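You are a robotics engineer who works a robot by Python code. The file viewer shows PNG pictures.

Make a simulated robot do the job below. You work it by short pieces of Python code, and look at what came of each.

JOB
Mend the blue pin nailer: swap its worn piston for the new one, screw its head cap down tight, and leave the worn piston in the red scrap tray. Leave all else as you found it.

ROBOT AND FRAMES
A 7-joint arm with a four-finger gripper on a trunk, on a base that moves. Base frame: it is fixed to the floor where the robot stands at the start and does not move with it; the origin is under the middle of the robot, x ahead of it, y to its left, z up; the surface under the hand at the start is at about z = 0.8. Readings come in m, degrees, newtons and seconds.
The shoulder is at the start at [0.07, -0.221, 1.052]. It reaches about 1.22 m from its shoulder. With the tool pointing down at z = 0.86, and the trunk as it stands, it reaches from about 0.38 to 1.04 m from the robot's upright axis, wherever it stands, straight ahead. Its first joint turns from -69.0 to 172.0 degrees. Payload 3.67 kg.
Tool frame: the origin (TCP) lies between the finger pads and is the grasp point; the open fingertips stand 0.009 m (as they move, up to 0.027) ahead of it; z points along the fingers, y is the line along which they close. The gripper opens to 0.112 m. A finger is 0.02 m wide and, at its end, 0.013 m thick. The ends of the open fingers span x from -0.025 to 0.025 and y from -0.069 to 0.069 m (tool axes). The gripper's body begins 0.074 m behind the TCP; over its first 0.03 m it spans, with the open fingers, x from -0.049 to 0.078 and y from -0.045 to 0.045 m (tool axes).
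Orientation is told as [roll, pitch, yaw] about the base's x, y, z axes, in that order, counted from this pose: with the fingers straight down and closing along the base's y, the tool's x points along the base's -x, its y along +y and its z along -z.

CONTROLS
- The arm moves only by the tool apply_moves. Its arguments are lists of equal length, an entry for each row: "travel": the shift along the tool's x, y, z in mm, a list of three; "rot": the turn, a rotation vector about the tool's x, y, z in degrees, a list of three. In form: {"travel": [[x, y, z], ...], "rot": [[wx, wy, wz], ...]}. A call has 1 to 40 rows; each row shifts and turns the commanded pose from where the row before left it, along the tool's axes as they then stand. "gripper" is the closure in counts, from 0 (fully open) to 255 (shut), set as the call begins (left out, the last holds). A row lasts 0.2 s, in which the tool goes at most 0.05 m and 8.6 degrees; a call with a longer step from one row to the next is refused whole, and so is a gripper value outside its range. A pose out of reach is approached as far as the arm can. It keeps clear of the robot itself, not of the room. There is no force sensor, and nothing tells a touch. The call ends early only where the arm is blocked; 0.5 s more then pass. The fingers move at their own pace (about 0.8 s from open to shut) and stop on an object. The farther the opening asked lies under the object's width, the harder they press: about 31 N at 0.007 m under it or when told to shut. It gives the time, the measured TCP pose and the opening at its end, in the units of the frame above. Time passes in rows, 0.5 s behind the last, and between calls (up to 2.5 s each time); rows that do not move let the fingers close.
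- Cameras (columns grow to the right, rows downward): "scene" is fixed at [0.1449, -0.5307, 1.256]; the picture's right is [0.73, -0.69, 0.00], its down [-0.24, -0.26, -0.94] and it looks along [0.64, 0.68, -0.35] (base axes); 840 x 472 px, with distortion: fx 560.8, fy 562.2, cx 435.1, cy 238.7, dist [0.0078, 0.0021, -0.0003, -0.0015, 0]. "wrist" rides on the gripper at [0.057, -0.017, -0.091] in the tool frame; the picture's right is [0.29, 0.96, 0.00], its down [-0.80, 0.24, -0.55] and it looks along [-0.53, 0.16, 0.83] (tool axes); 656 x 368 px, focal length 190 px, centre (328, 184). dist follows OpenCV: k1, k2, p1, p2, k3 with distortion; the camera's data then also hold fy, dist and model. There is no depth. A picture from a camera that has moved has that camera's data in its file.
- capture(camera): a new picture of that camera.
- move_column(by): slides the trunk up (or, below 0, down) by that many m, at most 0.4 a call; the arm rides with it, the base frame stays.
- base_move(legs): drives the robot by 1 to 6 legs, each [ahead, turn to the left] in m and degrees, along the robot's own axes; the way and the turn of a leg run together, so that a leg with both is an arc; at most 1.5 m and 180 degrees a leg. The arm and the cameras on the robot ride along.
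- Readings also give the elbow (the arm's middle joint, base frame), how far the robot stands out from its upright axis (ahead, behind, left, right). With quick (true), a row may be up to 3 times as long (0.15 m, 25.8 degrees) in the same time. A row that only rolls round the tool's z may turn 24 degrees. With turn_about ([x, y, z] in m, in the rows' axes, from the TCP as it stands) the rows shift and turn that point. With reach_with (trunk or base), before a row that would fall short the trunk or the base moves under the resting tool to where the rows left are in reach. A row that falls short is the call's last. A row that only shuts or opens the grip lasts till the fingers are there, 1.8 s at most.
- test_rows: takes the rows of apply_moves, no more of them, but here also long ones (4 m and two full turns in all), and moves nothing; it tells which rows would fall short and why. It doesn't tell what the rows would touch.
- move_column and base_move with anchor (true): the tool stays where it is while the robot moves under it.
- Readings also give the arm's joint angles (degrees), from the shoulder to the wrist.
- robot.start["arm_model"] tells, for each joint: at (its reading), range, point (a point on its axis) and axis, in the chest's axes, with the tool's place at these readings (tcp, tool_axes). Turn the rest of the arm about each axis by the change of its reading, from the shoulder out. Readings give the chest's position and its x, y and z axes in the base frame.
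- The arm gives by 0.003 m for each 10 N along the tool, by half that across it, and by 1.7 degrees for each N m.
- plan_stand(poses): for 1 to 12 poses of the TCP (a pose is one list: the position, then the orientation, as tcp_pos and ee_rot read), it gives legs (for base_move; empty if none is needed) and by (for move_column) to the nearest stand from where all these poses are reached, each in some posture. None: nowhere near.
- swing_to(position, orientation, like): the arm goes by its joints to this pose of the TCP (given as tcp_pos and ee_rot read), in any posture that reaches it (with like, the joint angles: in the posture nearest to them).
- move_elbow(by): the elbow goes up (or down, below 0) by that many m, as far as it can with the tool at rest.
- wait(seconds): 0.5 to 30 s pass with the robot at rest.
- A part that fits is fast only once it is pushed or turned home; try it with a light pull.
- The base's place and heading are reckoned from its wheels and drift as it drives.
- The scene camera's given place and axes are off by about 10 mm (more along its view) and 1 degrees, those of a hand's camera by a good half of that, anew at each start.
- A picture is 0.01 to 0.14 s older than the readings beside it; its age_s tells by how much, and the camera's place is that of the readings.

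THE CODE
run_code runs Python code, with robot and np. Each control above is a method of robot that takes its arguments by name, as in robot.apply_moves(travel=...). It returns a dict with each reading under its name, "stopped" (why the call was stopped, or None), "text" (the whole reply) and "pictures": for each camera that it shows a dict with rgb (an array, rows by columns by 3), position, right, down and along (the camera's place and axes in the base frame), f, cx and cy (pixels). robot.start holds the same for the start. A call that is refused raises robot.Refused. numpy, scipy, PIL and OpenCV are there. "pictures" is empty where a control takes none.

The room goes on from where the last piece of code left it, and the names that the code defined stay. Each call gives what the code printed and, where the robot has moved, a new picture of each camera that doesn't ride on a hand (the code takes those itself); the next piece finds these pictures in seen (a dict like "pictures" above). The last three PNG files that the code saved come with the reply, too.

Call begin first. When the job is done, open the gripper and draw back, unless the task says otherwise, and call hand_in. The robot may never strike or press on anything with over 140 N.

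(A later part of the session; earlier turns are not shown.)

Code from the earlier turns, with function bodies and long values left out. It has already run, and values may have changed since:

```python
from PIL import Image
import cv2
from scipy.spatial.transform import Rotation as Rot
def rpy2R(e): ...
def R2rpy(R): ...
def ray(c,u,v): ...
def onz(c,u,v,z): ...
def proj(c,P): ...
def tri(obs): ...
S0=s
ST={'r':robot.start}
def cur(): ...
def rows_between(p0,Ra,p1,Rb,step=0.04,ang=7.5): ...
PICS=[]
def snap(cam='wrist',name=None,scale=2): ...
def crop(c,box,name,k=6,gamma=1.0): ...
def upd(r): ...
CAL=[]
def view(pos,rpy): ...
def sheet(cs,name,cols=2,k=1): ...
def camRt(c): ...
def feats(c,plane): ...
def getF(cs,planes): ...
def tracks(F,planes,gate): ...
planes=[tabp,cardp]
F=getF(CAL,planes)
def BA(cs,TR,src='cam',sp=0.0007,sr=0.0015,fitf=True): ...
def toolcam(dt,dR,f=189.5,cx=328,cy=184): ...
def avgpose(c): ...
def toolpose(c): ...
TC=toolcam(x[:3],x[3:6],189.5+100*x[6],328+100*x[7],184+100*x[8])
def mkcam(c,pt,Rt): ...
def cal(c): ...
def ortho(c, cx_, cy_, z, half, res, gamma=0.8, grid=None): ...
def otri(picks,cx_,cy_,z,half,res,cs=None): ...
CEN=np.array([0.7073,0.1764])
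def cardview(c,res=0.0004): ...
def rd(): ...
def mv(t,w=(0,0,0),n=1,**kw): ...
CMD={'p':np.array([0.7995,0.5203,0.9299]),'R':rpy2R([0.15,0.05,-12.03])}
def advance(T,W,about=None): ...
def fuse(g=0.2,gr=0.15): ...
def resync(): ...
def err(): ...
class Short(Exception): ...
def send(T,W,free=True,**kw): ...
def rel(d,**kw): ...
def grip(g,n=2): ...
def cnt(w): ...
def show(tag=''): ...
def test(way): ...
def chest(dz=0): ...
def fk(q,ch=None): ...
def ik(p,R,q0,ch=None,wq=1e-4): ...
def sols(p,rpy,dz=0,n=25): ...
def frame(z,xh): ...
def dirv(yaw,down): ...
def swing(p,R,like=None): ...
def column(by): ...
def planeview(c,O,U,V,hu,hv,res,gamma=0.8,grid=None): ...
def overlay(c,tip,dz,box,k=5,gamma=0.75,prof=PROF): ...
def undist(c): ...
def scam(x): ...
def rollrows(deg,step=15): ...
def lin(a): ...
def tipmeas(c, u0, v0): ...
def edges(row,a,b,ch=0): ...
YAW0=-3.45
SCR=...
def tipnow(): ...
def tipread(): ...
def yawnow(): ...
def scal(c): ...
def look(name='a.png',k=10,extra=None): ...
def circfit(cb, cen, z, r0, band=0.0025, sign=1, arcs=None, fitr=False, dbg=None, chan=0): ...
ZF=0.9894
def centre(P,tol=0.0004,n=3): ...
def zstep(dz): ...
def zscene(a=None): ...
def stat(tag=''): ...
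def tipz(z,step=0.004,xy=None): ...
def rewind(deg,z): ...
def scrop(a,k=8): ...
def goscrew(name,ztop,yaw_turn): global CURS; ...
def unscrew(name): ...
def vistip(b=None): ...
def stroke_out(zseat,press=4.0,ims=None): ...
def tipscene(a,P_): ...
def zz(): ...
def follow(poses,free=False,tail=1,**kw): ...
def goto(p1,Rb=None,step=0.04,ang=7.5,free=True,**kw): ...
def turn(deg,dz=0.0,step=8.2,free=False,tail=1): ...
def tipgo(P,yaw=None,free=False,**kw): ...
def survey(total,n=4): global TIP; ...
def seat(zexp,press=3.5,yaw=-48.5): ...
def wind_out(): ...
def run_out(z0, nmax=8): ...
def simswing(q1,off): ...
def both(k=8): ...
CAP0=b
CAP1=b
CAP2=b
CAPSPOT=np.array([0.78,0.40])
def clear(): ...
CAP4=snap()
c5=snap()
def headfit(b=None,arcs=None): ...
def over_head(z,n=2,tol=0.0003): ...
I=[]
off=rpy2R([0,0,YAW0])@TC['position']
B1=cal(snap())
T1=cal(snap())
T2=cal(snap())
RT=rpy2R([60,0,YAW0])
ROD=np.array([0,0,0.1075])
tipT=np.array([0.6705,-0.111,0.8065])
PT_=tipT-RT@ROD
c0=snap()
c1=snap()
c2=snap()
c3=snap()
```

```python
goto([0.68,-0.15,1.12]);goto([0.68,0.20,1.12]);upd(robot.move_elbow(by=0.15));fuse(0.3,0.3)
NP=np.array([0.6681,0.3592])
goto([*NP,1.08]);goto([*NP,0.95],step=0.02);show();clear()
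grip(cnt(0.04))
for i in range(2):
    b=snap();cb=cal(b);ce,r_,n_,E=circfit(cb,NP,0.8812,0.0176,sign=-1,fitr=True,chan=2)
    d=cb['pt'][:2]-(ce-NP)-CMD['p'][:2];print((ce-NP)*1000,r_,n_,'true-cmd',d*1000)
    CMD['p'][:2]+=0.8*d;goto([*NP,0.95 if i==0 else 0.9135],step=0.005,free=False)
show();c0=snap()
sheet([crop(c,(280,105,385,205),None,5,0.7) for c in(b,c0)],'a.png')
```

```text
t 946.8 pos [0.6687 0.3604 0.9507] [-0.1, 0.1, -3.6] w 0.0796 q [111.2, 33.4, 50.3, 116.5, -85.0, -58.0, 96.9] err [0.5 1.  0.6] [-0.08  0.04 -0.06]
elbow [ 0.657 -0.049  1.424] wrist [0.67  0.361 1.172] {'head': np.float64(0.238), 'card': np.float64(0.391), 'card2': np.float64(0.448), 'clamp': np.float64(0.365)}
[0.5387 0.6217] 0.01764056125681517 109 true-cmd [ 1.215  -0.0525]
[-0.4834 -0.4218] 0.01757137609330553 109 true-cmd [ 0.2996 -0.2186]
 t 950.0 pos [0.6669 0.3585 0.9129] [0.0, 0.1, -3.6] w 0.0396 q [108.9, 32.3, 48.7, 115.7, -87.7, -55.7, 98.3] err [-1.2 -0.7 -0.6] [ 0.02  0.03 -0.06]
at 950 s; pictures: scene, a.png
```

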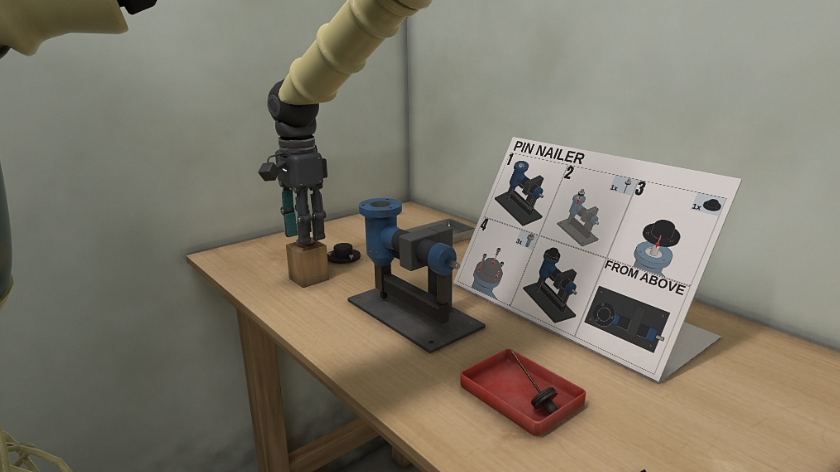

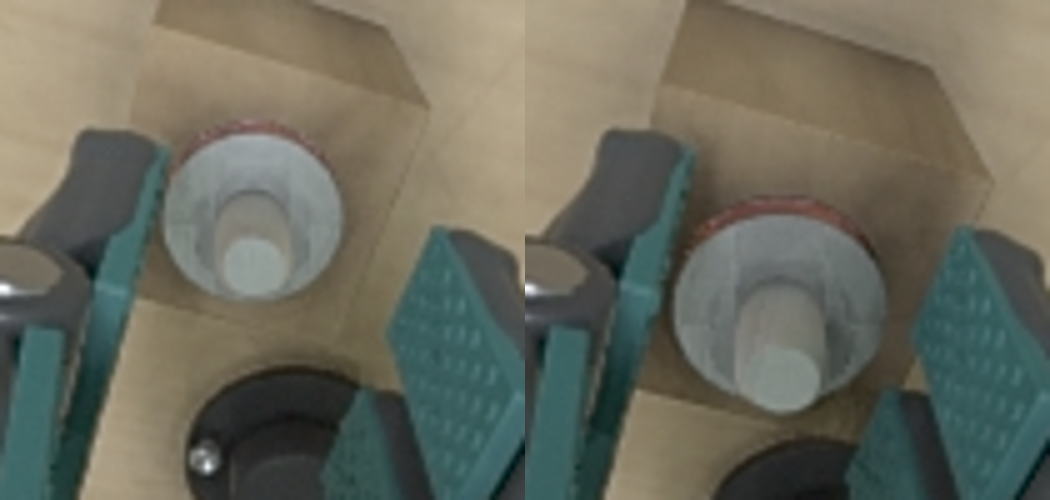

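```python
grip(cnt(0.018));grip(cnt(0.008),1);show();grip(255,1);show()
rel([0,0,0.01],step=0.002,free=False);show();a0=snap('scene')
rel([0,0,0.075],step=0.004,free=False);show();a1=snap('scene')
goto([*NP,1.135],step=0.02);goto([*CEN,1.134],[0,0,YAW0],step=0.025);show()
I=[];OB=[]
for yw in(YAW0,YAW0+90,YAW0+180,YAW0+90,YAW0):
    goto([*CEN,1.134],[0,0,yw]);send([[0,0,0]],[[0,0,0]]);a=snap('scene');b=snap();OB.append((a,b,CMD['p'].copy(),CMD['R'].copy()));I.append(np.array(crop(a,(360,125,400,215),None,8,0.7)))
sheet(I,'a.png',cols=5)
sheet([crop(a,(280,170,340,295),None,6,0.8) for a in(a0,a1)],'b.png')
```

```text
t 951.3 pos [0.6675 0.3582 0.9122] [0.0, 0.1, -3.6] w 0.0091 q [108.8, 32.3, 48.6, 115.7, -87.7, -55.6, 98.2] err [-0.6 -1.  -1.3] [ 0.02  0.03 -0.06]
 t 956.5 pos [0.6675 0.3582 0.9122] [0.0, 0.1, -3.6] w 0.0087 q [108.8, 32.4, 48.6, 115.7, -87.7, -55.6, 98.2] err [-0.6 -1.  -1.3] [ 0.02  0.03 -0.06]
 t 957.8 pos [0.6673 0.3577 0.9229] [0.0, 0.1, -3.6] w 0.0087 q [109.8, 32.5, 48.8, 116.1, -86.9, -56.0, 98.0] err [-0.8 -1.5 -0.6] [ 0.02  0.03 -0.06]
 t 962.1 pos [0.6672 0.3586 0.9987] [0.0, 0.1, -3.6] w 0.0087 q [115.3, 34.5, 51.8, 117.9, -80.8, -60.6, 95.4] err [-0.9 -0.6  0.2] [ 0.02  0.03 -0.06]
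 t 966.4 pos [0.7081 0.176  1.1333] [0.0, 0.1, -3.6] w 0.0087 q [130.1, 57.9, 50.8, 121.4, -74.3, -76.7, 76.0] err [ 0.6 -0.3 -0.5] [ 0.02  0.11 -0.13]
at 981 s; pictures: scene, a.png, b.png
```

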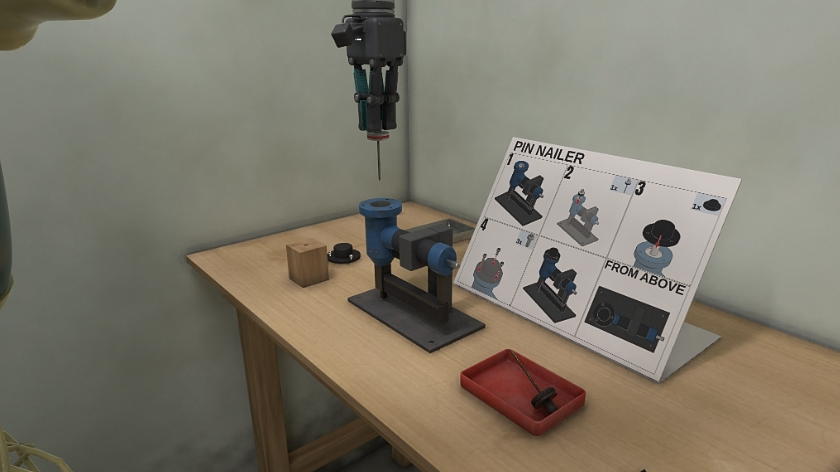

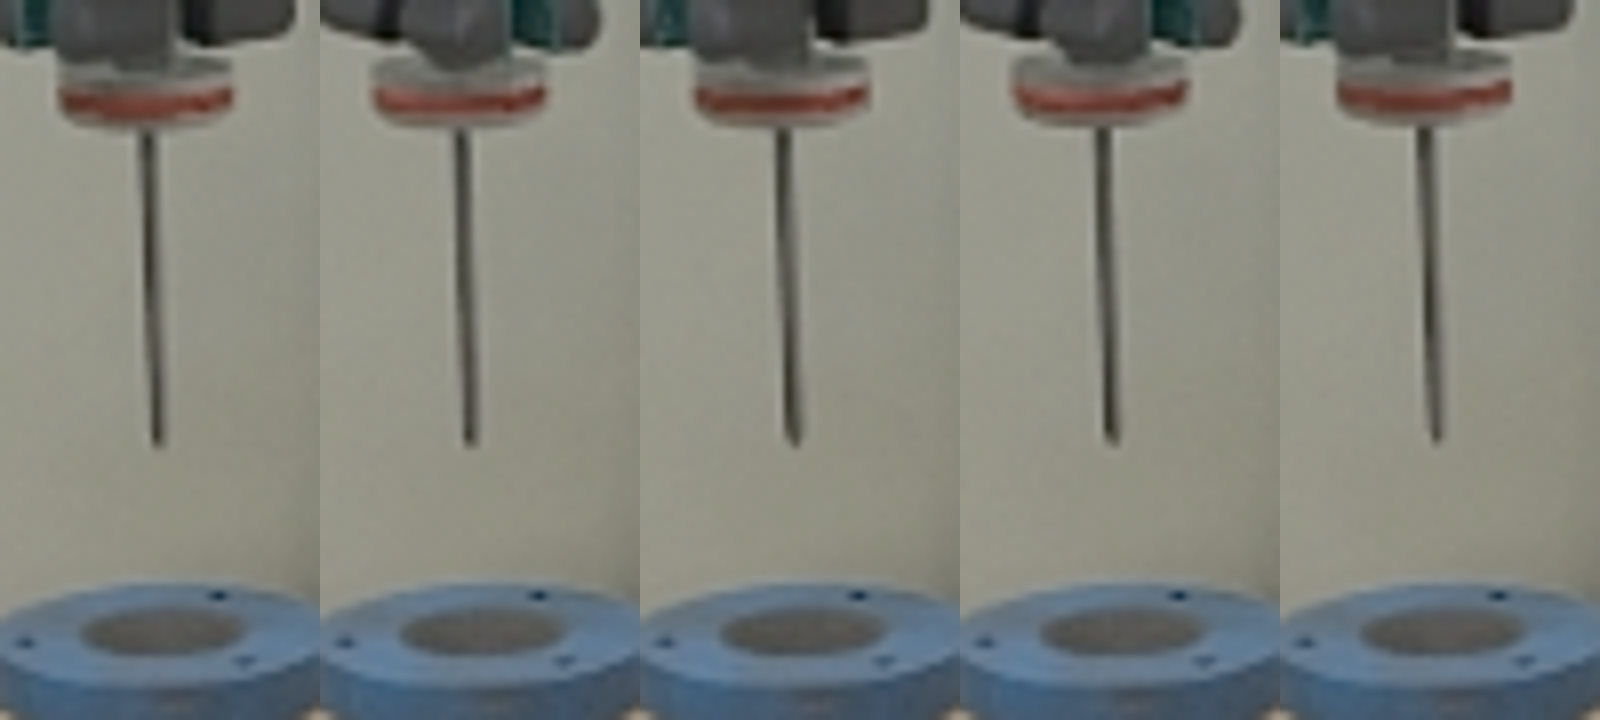

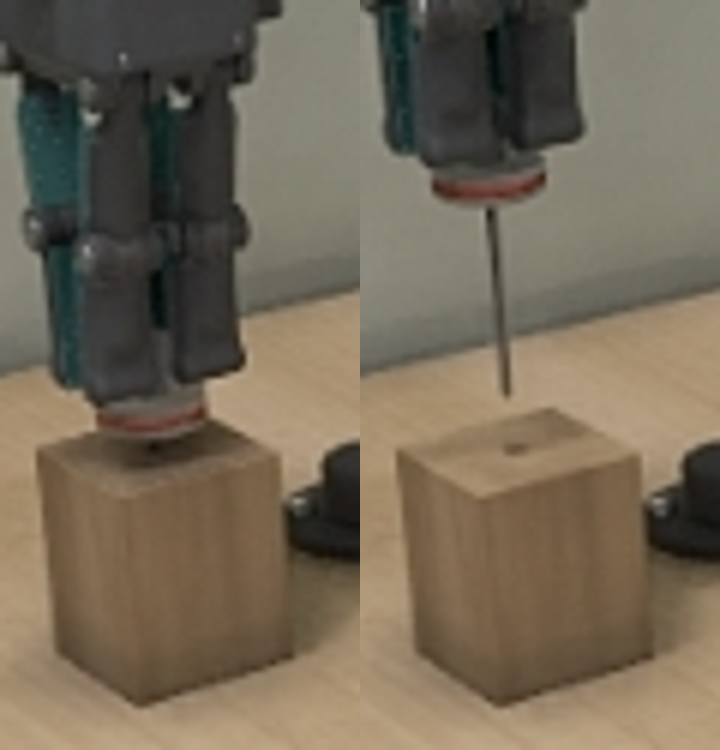

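```python
ZB=0.985
over_head(1.06,n=1);over_head(1.036,n=3);show()
I=[]
def sc7(): return np.array(crop(snap('scene'),(355,170,405,222),None,8,0.7))
I.append(sc7())
for z in(1.028,1.024,1.020,1.016,1.013):
    goto([*CEN,z],step=0.001,free=False);show();I.append(sc7())
    if err()[0][2]>3: break
sheet(I,'a.png',cols=3)
```

```text
true-cmd [-0.15  0.  ] 2
  true-cmd [ 0.02 -0.11] 2
 t 983.5 pos [0.7063 0.1765 1.0348] [0.0, 0.2, -3.7] w 0.0087 q [122.3, 56.9, 47.3, 122.0, -82.6, -68.9, 78.7] err [-1.   0.2 -1.2] [-0.    0.19 -0.22]
 t 985.4 pos [0.7072 0.1768 1.0285] [0.0, 0.2, -3.7] w 0.0087 q [121.3, 56.9, 47.7, 121.9, -83.3, -68.6, 79.0] err [-0.1  0.4  0.5] [-0.    0.19 -0.22]
 t 986.5 pos [0.7075 0.1769 1.0244] [-0.1, 0.2, -3.5] w 0.0087 q [121.0, 56.9, 47.4, 122.0, -83.6, -68.2, 79.1] err [0.2 0.5 0.4] [-0.1   0.19 -0.02]
 t 987.6 pos [0.7062 0.1759 1.0212] [-0.1, 0.1, -3.5] w 0.0087 q [120.8, 56.8, 47.2, 122.0, -84.0, -67.9, 79.3] err [-1.1 -0.5  1.2] [-0.11  0.1  -0.02]
 t 988.7 pos [0.7069 0.177  1.0152] [-0.1, 0.1, -3.5] w 0.0087 q [120.5, 56.7, 47.0, 121.9, -84.3, -67.5, 79.3] err [-0.4  0.6 -0.8] [-0.11  0.1  -0.02]
 t 989.8 pos [0.7072 0.177  1.0135] [-0.1, 0.2, -3.5] w 0.0087 q [120.3, 56.5, 46.8, 121.8, -84.4, -67.2, 79.3] err [-0.1  0.6  0.5] [-0.1   0.19 -0.02]
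at 990 s; pictures: scene, a.png
```

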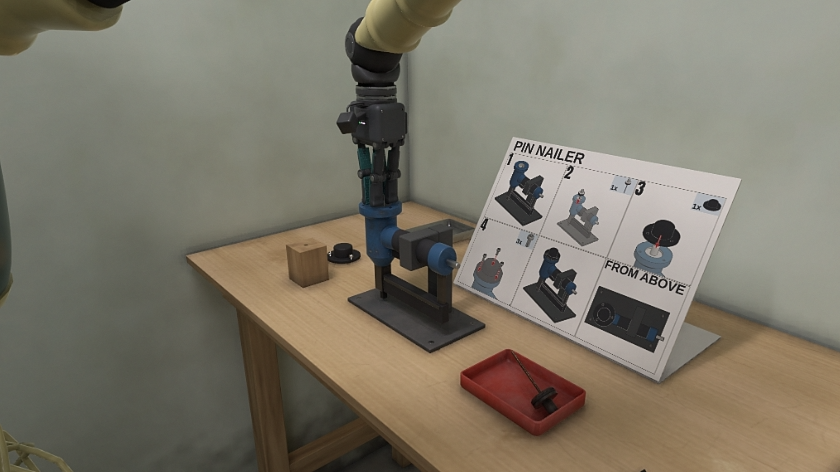

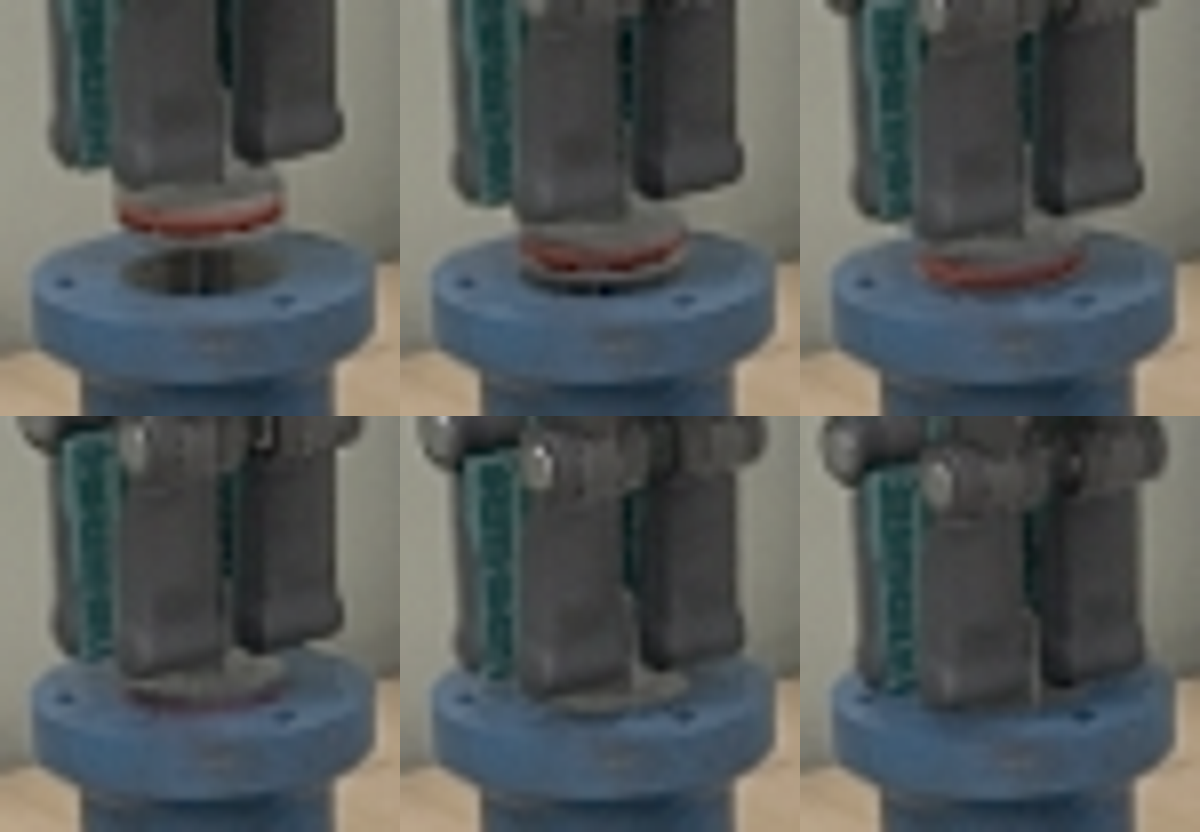

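```python
goto([*CEN,1.012],step=0.0005,free=False);show()
grip(cnt(0.02),2);grip(cnt(0.04),2);c1=snap()
goto([*CEN,1.06],step=0.006);a1=snap('scene');grip(255,1)
Pp=np.array([*CEN,0])-CMD['R']@np.array([0.015,0,0]);Pp[2]=0
goto(Pp+[0,0,1.034],step=0.006)
for z in(1.030,1.028,1.026,1.024):
    goto(Pp+[0,0,z],step=0.001,free=False);show()
goto(Pp+[0,0,1.075],step=0.006);grip(cnt(0.06));a2=snap('scene')
old=[c for c in PICS if c['cam']=='scene' and c['id']<CAP2['id']][-1]
sheet([crop(a,(355,182,405,222),None,10,0.7) for a in(old,a1,a2)],'a.png',cols=3)
```

```text
t 990.5 pos [0.707  0.1771 1.0135] [-0.1, 0.1, -3.5] w 0.0087 q [120.3, 56.5, 46.8, 121.8, -84.5, -67.2, 79.4] err [-0.3  0.7  1.5] [-0.11  0.1  -0.02]
 t 997.6 pos [0.7225 0.1761 1.0303] [-0.1, -0.1, -3.7] w 0.0 q [121.5, 56.4, 47.5, 120.1, -82.6, -68.6, 77.6] err [0.2 0.7 0.3] [-0.1  -0.09 -0.17]
 t 998.5 pos [0.7225 0.1755 1.0287] [-0.1, -0.1, -3.7] w 0.0 q [121.4, 56.4, 47.4, 120.1, -82.8, -68.4, 77.5] err [0.2 0.1 0.7] [-0.1  -0.09 -0.17]
 t 999.4 pos [0.7215 0.1751 1.0278] [-0.1, -0.1, -3.7] w 0.0 q [121.3, 56.3, 47.3, 120.1, -82.9, -68.3, 77.6] err [-0.8 -0.3  1.8] [-0.1  -0.09 -0.17]
 t 1000.3 pos [0.7214 0.1752 1.0277] [0.0, 0.1, -3.6] w 0.0 q [121.3, 56.4, 47.3, 120.1, -82.7, -68.2, 77.4] err [-0.9 -0.2  3.7] [ 0.01  0.1  -0.07]
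at 1004 s; pictures: scene, a.png
```

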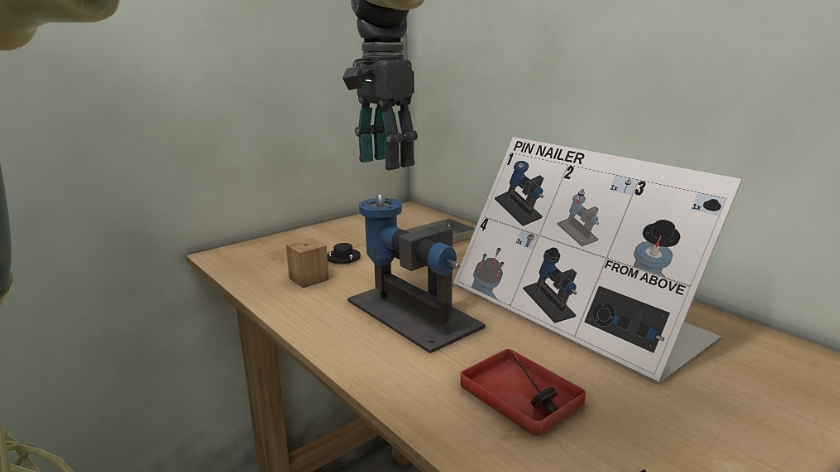

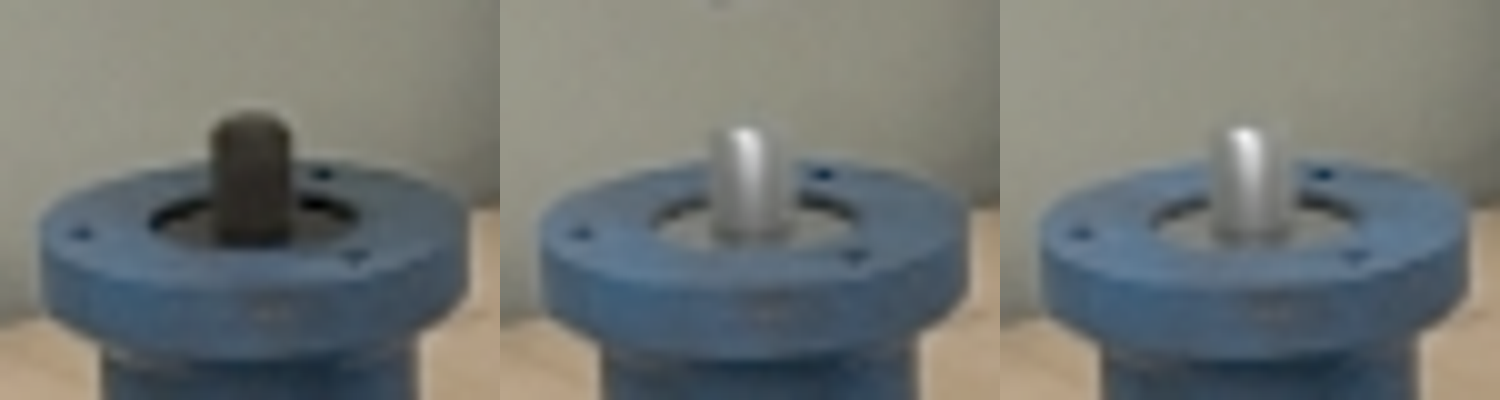

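```python
goto([0.76,0.33,1.08]);goto([*CAPSPOT,1.0],[0,0,YAW0]);upd(robot.move_elbow(by=0.08));fuse(0.3,0.3)
grip(cnt(0.05))
goto([*CAPSPOT,0.8943],step=0.02);send([[0,0,0]],[[0,0,0]]);show();clear()
def capfit(b,cen,z,arcs=None):
    cb=cal(b)
    def ok(a):
        u,v=proj(cb,np.array([cen[0]+0.036*np.cos(np.radians(a)),cen[1]+0.036*np.sin(np.radians(a)),z]))
        return arcs(u,v)
    ce,r_,n_,E=circfit(cb,cen,z,0.036,arcs=ok if arcs else None)
    return cb,ce,n_
for b in(c5,snap()):
    cb,ce,n_=capfit(b,CAPSPOT,0.8065,lambda u,v:u>310 or v<128);print('hand-cap',(cb['pt'][:2]-ce)*1000,n_,ce)
goto([*CAPSPOT,0.8448],step=0.005,free=False);send([[0,0,0]],[[0,0,0]],free=False);show();c6=snap()
def shift(b0,b1,box,mask=None):
    x0,y0,x1,y1=box
    f=lambda b:cv2.GaussianBlur(np.log(cv2.cvtColor(b['rgb'],cv2.COLOR_RGB2GRAY).astype(np.float32)+10),(0,0),0.7)
    A,B=f(b0),f(b1);Wm=np.array([[1,0,x0],[0,1,y0]],np.float32)
    cc_,Wm=cv2.findTransformECC(A[y0:y1,x0:x1],B,Wm,cv2.MOTION_TRANSLATION,(3,100,1e-6),None,1)
    return np.array([Wm[0,2]-x0,Wm[1,2]-y0]),round(float(cc_),3)
print(shift(CAP4,c6,(310,112,372,152)),shift(CAP4,c6,(348,134,368,154)))
sheet([crop(c,(270,95,395,215),None,5,0.6) for c in(CAP4,c6)],'a.png',cols=2)
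```

```text
t 1011.1 pos [0.7803 0.3999 0.894 ] [0.1, 0.1, -3.7] w 0.0498 q [112.2, 19.6, 37.0, 97.5, -68.0, -45.3, 80.2] err [ 0.2 -0.  -0.2] [ 0.05  0.04 -0.1 ]
elbow [0.666 0.068 1.445] wrist [0.781 0.401 1.116] {'head': np.float64(0.239), 'card': np.float64(0.33), 'card2': np.float64(0.445), 'clamp': np.float64(0.379)}
hand-cap [ 1.6409 -0.262 ] 83 [0.7788 0.4007]
hand-cap [0.956  0.0198] 82 [0.7794 0.3999]
 t 1013.6 pos [0.7796 0.4006 0.8456] [0.1, 0.1, -3.7] w 0.0498 q [108.4, 18.3, 35.9, 95.5, -70.2, -42.6, 81.2] err [-0.4  0.6  0.8] [ 0.05  0.04 -0.1 ]
(array([-0.4714, -0.3451], dtype=float32), 0.997) (array([-0.6479, -0.5251], dtype=float32), 0.986)
at 1014 s; pictures: scene, a.png
```

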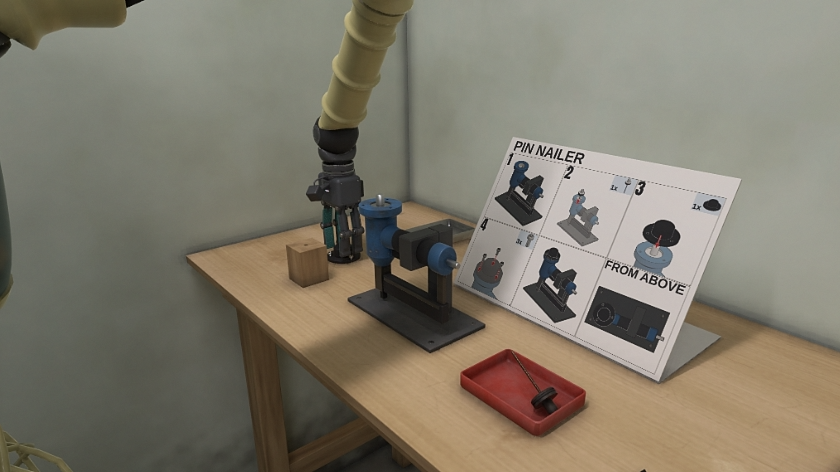

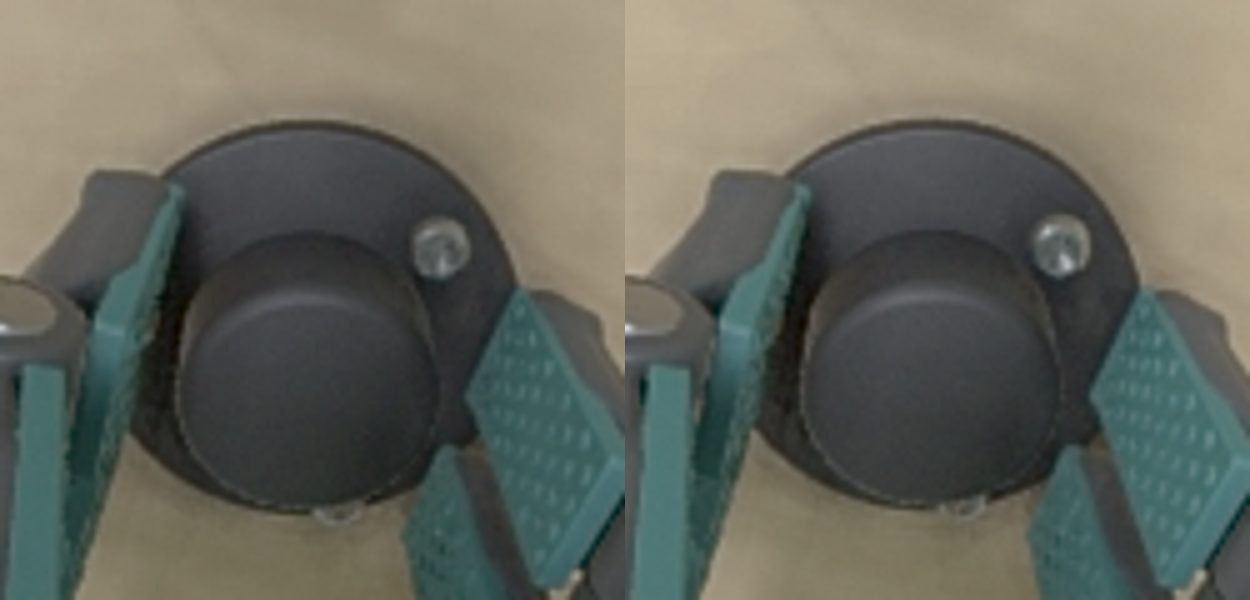

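```python
goto([CAPSPOT[0],CAPSPOT[1]-0.0002,0.8446],[0,0,YAW0+0.25],free=False)
grip(cnt(0.041));grip(cnt(0.034));grip(cnt(0.026),3);show();c7=snap()
rel([0,0,0.02],step=0.002,free=False);c8=snap()
goto([*CAPSPOT,1.085],step=0.015);goto([*CEN,1.081],step=0.015);show();clear()
send([[0,0,0]],[[0,0,0]]);a,b,i1=both();CAP5=b
print('cap',shift(CAP2,b,(312,124,352,160)),'screw',shift(CAP2,b,(349,134,366,150)),'body',shift(CAP2,b,(300,92,360,116)))
sheet([crop(c,(270,85,395,215),None,5,0.6) for c in(CAP2,b)],'a.png',cols=2)
sheet([crop(x_,(345,160,415,225),None,8,0.7) for x_ in(old,a)],'b.png',cols=2)
```

```text
t 1017.1 pos [0.7801 0.4002 0.8449] [-0.3, -0.3, -3.2] w 0.0378 q [108.5, 18.0, 35.6, 95.5, -70.4, -42.5, 81.1] err [0.1 0.4 0.3] [-0.27 -0.24  0.  ]
 t 1027.0 pos [0.708  0.1772 1.0804] [-0.1, -0.2, -3.2] w 0.0378 q [140.1, 46.6, 28.9, 122.2, -70.5, -58.2, 73.2] err [ 0.6  0.7 -0.5] [-0.05 -0.11  0.  ]
elbow [ 0.531 -0.198  1.546] wrist [0.706 0.178 1.303] {'head': np.float64(0.293), 'card': np.float64(0.379), 'card2': np.float64(0.434), 'clamp': np.float64(0.378)}
cap (array([0.0082, 0.526 ], dtype=float32), 0.993) screw (array([-0.3148,  1.2761], dtype=float32), 0.973) body (array([ 1.0578, -0.4236], dtype=float32), 0.986)
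at 1027 s; pictures: scene, a.png, b.png
```

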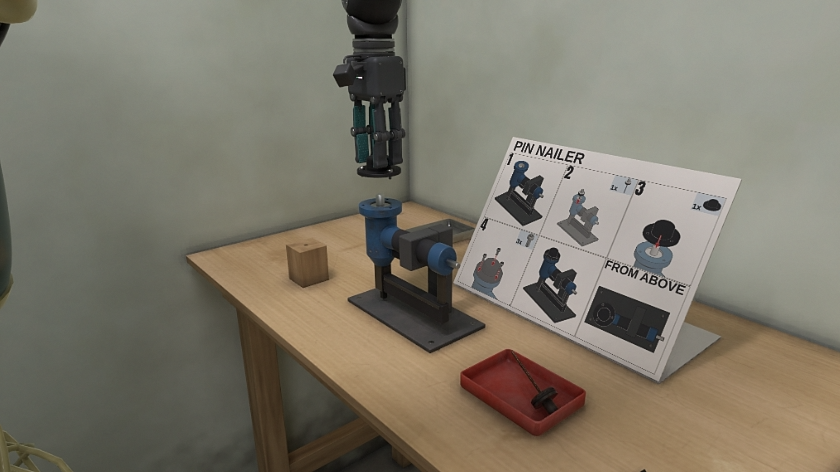

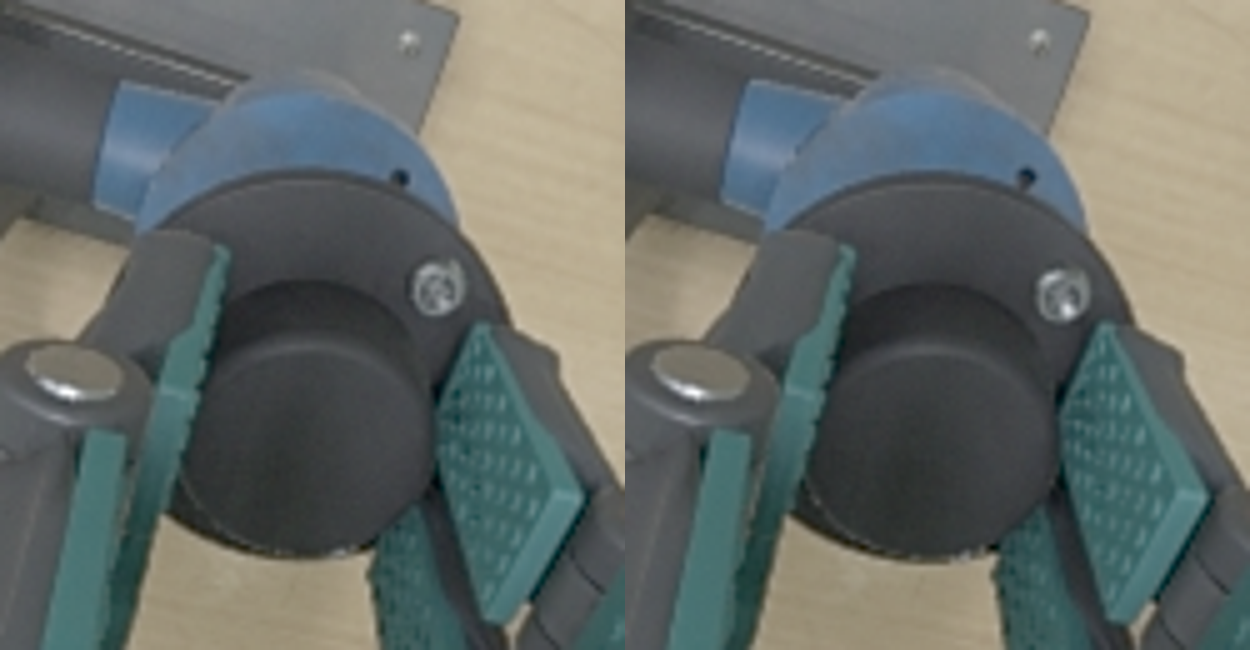

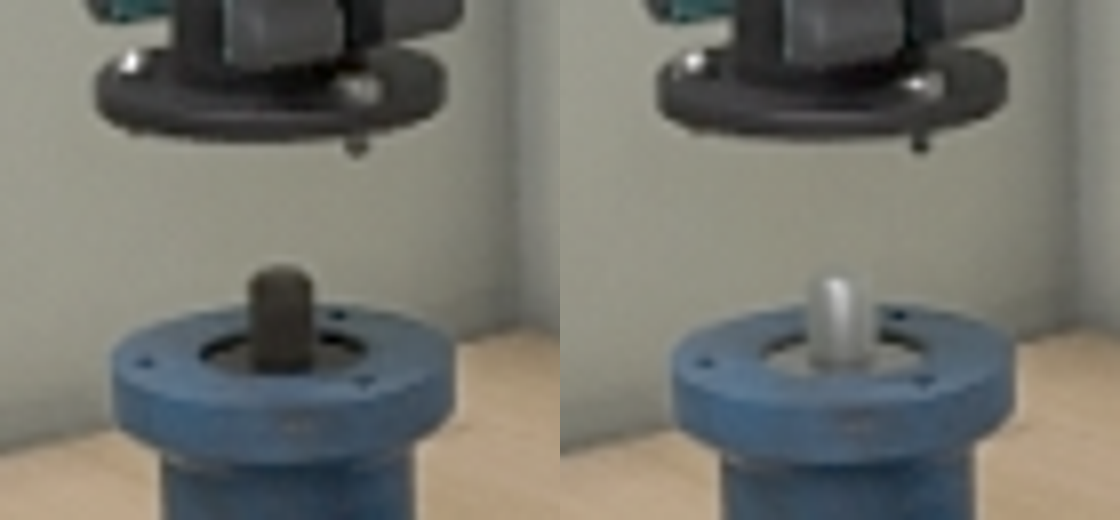

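```python
LIFT=[c for c in PICS if c['cam']=='wrist' and CAP1['id']<=c['id']<CAP2['id']];LIFTS=[c for c in PICS if c['cam']=='scene' and CAP1['id']-1<=c['id']<CAP2['id']-1]
print([round(c['tcp'][2],4) for c in LIFT])
def relshift(ref,b):
    s1=shift(ref,b,(312,124,348,160))[0];s2=shift(ref,b,(282,104,304,128))[0];s3=shift(ref,b,(345,85,372,112))[0]
    return s1.round(2),s2.round(2),s3.round(2)
for c in LIFT[1:]: print(relshift(LIFT[0],c))
goto([*CEN,1.036],step=0.004,free=False);send([[0,0,0]],[[0,0,0]],free=False);show();a,b,i1=both()
print(relshift(LIFT[3],b))
sheet([crop(c,(270,85,395,215),None,5,0.6) for c in(LIFT[3],b)],'a.png',cols=2)
sheet([crop(x_,(350,180,410,220),None,11,0.7) for x_ in(LIFTS[3],a)],'b.png',cols=2)
print(proj(TC,np.array([[0,0,.04],[.001,0,.04],[0,.001,.04],[0,0,.041]])))
```

```text
[np.float64(1.0276), np.float64(1.0294), np.float64(1.0338), np.float64(1.036), np.float64(1.041)]
(array([0.03, 0.01], dtype=float32), array([ 0.68, -0.26], dtype=float32), array([ 0.02, -0.21], dtype=float32))
(array([-0.01, -0.02], dtype=float32), array([ 1.09, -1.38], dtype=float32), array([-0.5 , -0.77], dtype=float32))
(array([ 0.02, -0.05], dtype=float32), array([ 1.65, -1.45], dtype=float32), array([-0.71, -0.76], dtype=float32))
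(array([-0.05,  0.03], dtype=float32), array([ 2.07, -2.52], dtype=float32), array([-1.44, -1.36], dtype=float32))
 t 1030.4 pos [0.7068 0.1767 1.0361] [-0.1, -0.2, -3.2] w 0.0378 q [136.2, 45.6, 27.5, 122.3, -74.2, -54.2, 75.3] err [-0.5  0.3  0.1] [-0.04 -0.09  0.  ]
(array([-0.02,  0.51], dtype=float32), array([0.98, 0.14], dtype=float32), array([1.35, 0.29], dtype=float32))
[[329.978  162.3677]
 [330.3255 161.3674]
 [331.09   162.6704]
 [329.9664 161.832 ]]
at 1030 s; pictures: scene, a.png, b.png
```

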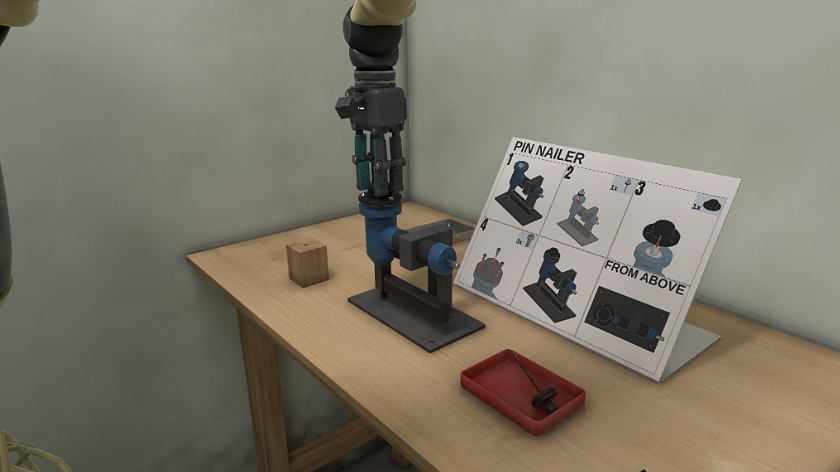

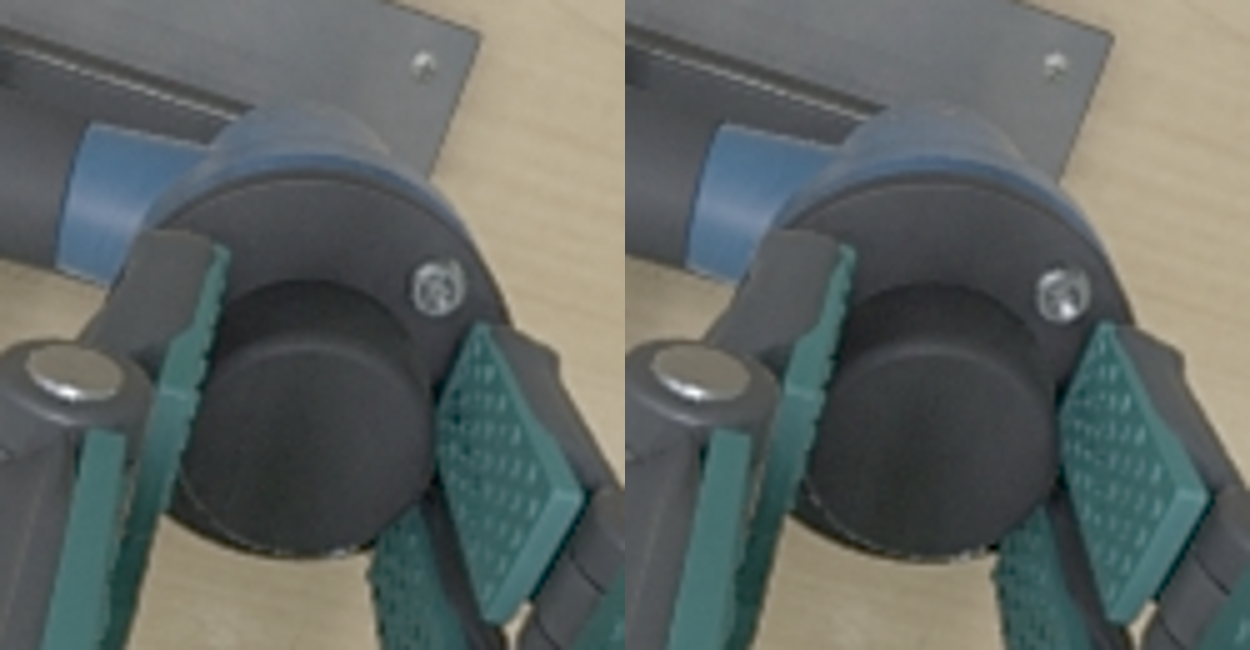

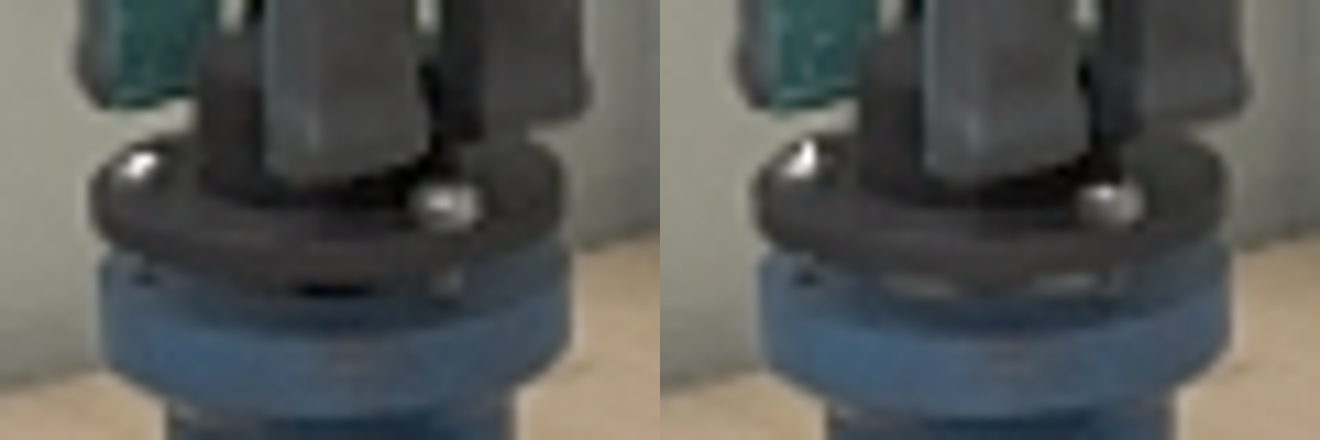

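```python
rel([0,0.0003,0],free=False)
goto([CMD['p'][0],CMD['p'][1],1.0268],step=0.001,free=False);send([[0,0,0]],[[0,0,0]],free=False);show();a,b,i1=both()
print(relshift(LIFT[0],b),'body rim',shift(LIFT[0],b,(312,104,350,117)))
def savg(n=4): 
    cs_=[snap('scene') for i in range(n)];d=dict(cs_[0]);d['rgb']=np.mean([c['rgb'] for c in cs_],0).round().astype(np.uint8);return d
def capedge(a):
    g=lin(a['rgb'])[:,:,0];out=[]
    for x0,x1 in((354,364),(397,407)):
        S_=g[200:204,x0:x1];lo=S_.min();bg=S_[:,:2].mean() if x0<380 else S_[:,-2:].mean();ins=S_[:,-2:].mean() if x0<380 else S_[:,:2].mean()
        cov=((bg-S_)/(bg-ins)).mean(0).sum();out.append(x1-0.5-cov if x0<380 else x0-0.5+cov)
    return np.round(out,2)
print(capedge(LIFTS[0]),capedge(S0),capedge(a))
sheet([crop(c,(270,85,395,215),None,5,0.6) for c in(LIFT[0],b)],'a.png',cols=2)
sheet([crop(x_,(350,180,410,220),None,11,0.7) for x_ in(LIFTS[0],a)],'b.png',cols=2)
```

```text
t 1033.5 pos [0.7073 0.1766 1.028 ] [-0.2, -0.2, -3.2] w 0.0378 q [135.5, 45.2, 27.2, 122.1, -74.8, -53.4, 75.6] err [ 0.  -0.1  1.2] [-0.14 -0.09  0.  ]
(array([-0. ,  0.4], dtype=float32), array([ 1.15, -0.46], dtype=float32), array([ 1.64, -0.16], dtype=float32)) body rim (array([ 1.3349, -0.4202], dtype=float32), 0.991)
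[354.64 400.94] [357.1  401.61] [356.35 401.42]
at 1034 s; pictures: scene, a.png, b.png
```

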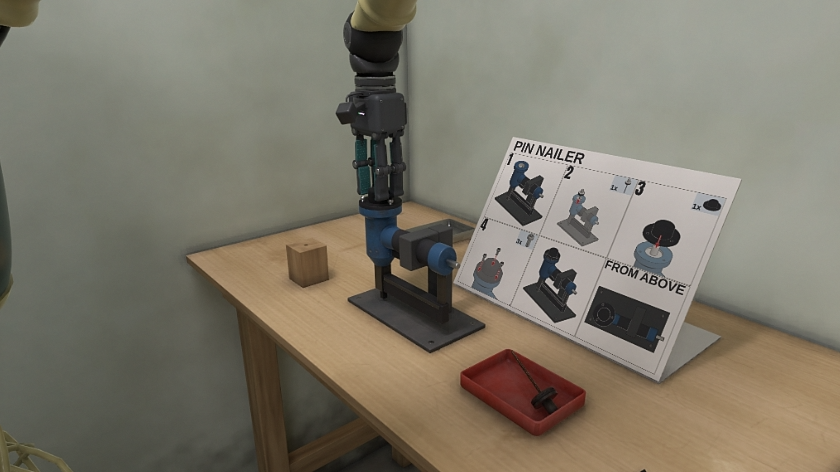

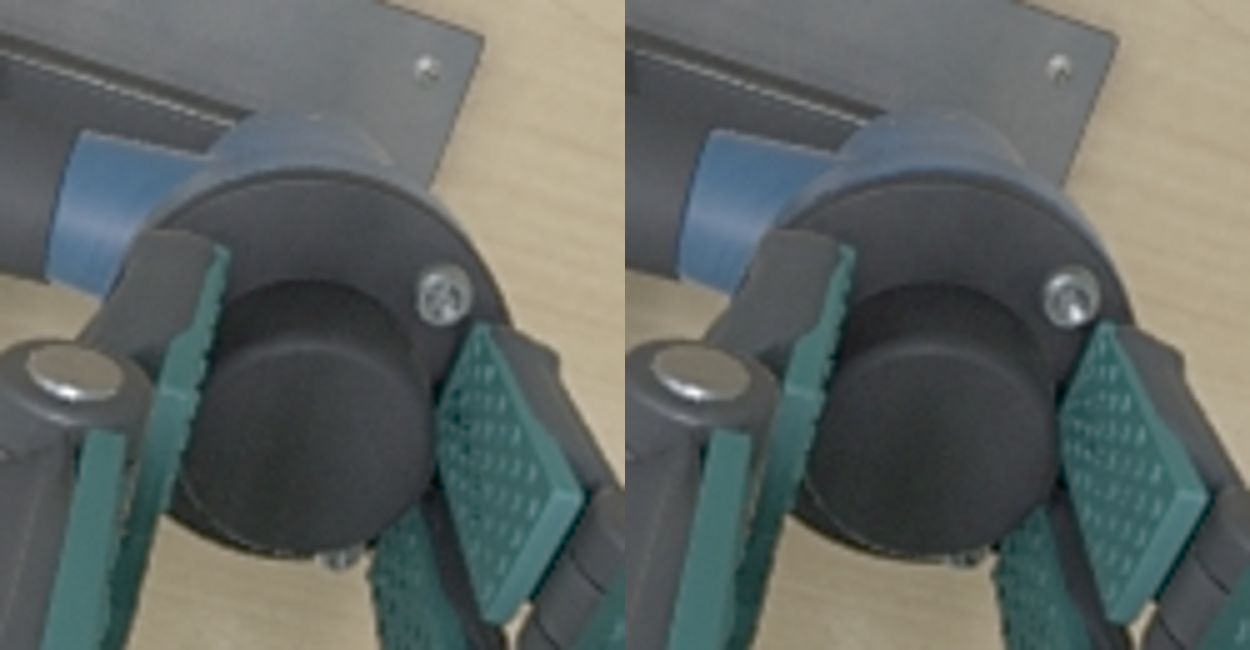

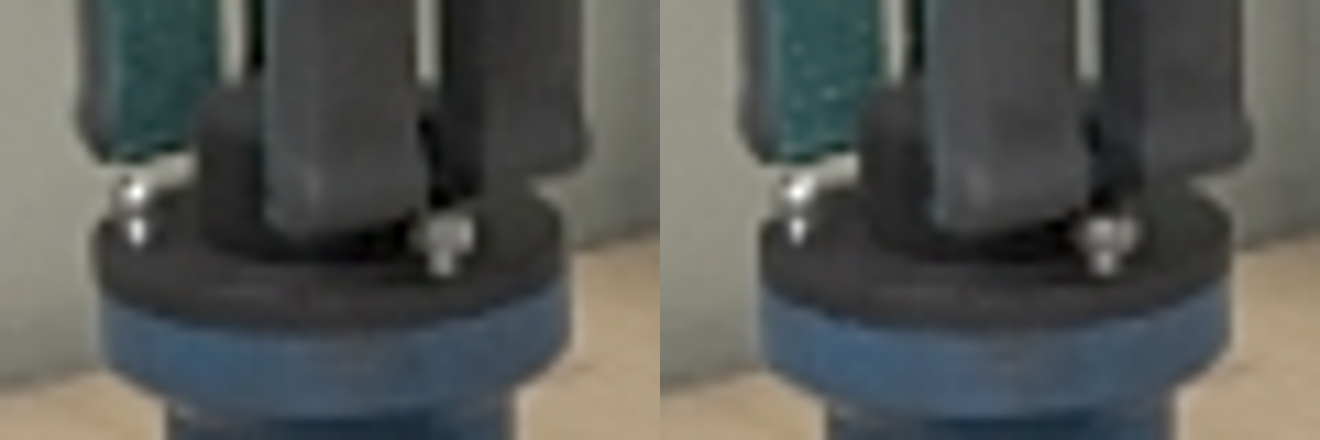

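```python
grip(cnt(0.043),3);grip(cnt(0.05),2);c9=snap()
print('vs CAP0',shift(CAP0,c9,(312,124,348,160))[0],shift(CAP0,c9,(282,104,304,128))[0],shift(CAP0,c9,(345,85,372,112))[0])
rel([0,0,0.035],step=0.006);grip(0,2)
def ring(yaws=(-30,30,90,150,210)):
    out=[]
    for yw in yaws:
        goto([0.705,0.185,1.06],[0,0,yw]);send([[0,0,0]],[[0,0,0]]);out.append(snap())
    return out
NEW=ring()
def rebundle(NEW):
    cs_=CAL+NEW;F_=F+getF(NEW,planes);T_=tracks(F_,planes,0.03)
    def moved(t):
        P_=tri([(cs_[i],u,v) for i,u,v in t[1]])[0]
        return np.linalg.norm(P_[:2]-CEN)<0.045 and P_[2]>0.96 or P_[1]>0.3 and P_[2]>0.81
    T_=[t for t in T_ if not moved(t)]
    print(np.bincount([o[0] for t in T_ for o in t[1]]))
    x_,D_,P_,en_=BA(cs_,T_,'cam',sp=0.0006,sr=0.0012)
    tc_=toolcam(x_[:3],x_[3:6],189.5+100*x_[6],328+100*x_[7],184+100*x_[8]);out=[]
    for c,d in zip(cs_,D_):
        pt,Rt=toolpose(c);pt=pt+d[:3];Rt=Rot.from_rotvec(d[3:]).as_matrix()@Rt
        out.append(dict(rgb=c['rgb'],position=pt+Rt@tc_['position'],right=Rt@tc_['right'],down=Rt@tc_['down'],along=Rt@tc_['along'],f=tc_['f'],cx=tc_['cx'],cy=tc_['cy'],pt=pt,Rt=Rt))
    return out
C2=rebundle(NEW)
o_=np.array([circfit(c,CEN,ZF,0.036)[0]-CEN for c in C2[5:10]])*1000;n_=np.array([circfit(c,CEN,ZF,0.036)[0]-CEN for c in C2[14:]])*1000
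print(o_.round(2),n_.round(2),(n_-o_).mean(0),sep='\n')
def marked(c,z=0.998):
    im=ortho(c,*CEN,z,0.04,0.00016,0.7)
    for k in 'ABC':
        cv2.circle(im,(int(round((CEN[1]+0.04-SCR[k][1])/0.00016)),int(round((CEN[0]+0.04-SCR[k][0])/0.00016))),28,(255,255,0),1,cv2.LINE_AA)
    return im
sheet([marked(c) for c in C2[14:]],'a.png',cols=3)
```

```text
vs CAP0 [0.6352 0.0989] [ 0.7362 -0.6236] [ 1.3684 -0.1291]
[179 216  51 205 148 171 197  28  22 232 239  69  87  20 166 209  32  19 219]
cam med px 0.14 dt [ 13.5965  -6.8735 -13.0027] +- [0.3717 0.3314 1.7142] dR [-0.0345  0.0682 -0.0822] f,c [ 0.0817 -0.4552 -0.4985]
 pose dev [0.4382 0.3739 0.5574] [0.0363 0.0325 0.0426]
[[-0.03  0.17]
 [ 0.06  0.22]
 [ 0.12  0.06]
 [ 0.08  0.19]
 [ 0.29  0.04]]
[[0.47 0.23]
 [0.63 0.48]
 [0.81 0.27]
 [0.61 0.65]
 [1.01 0.25]]
[0.6015 0.2442]
at 1049 s; pictures: scene, a.png
```

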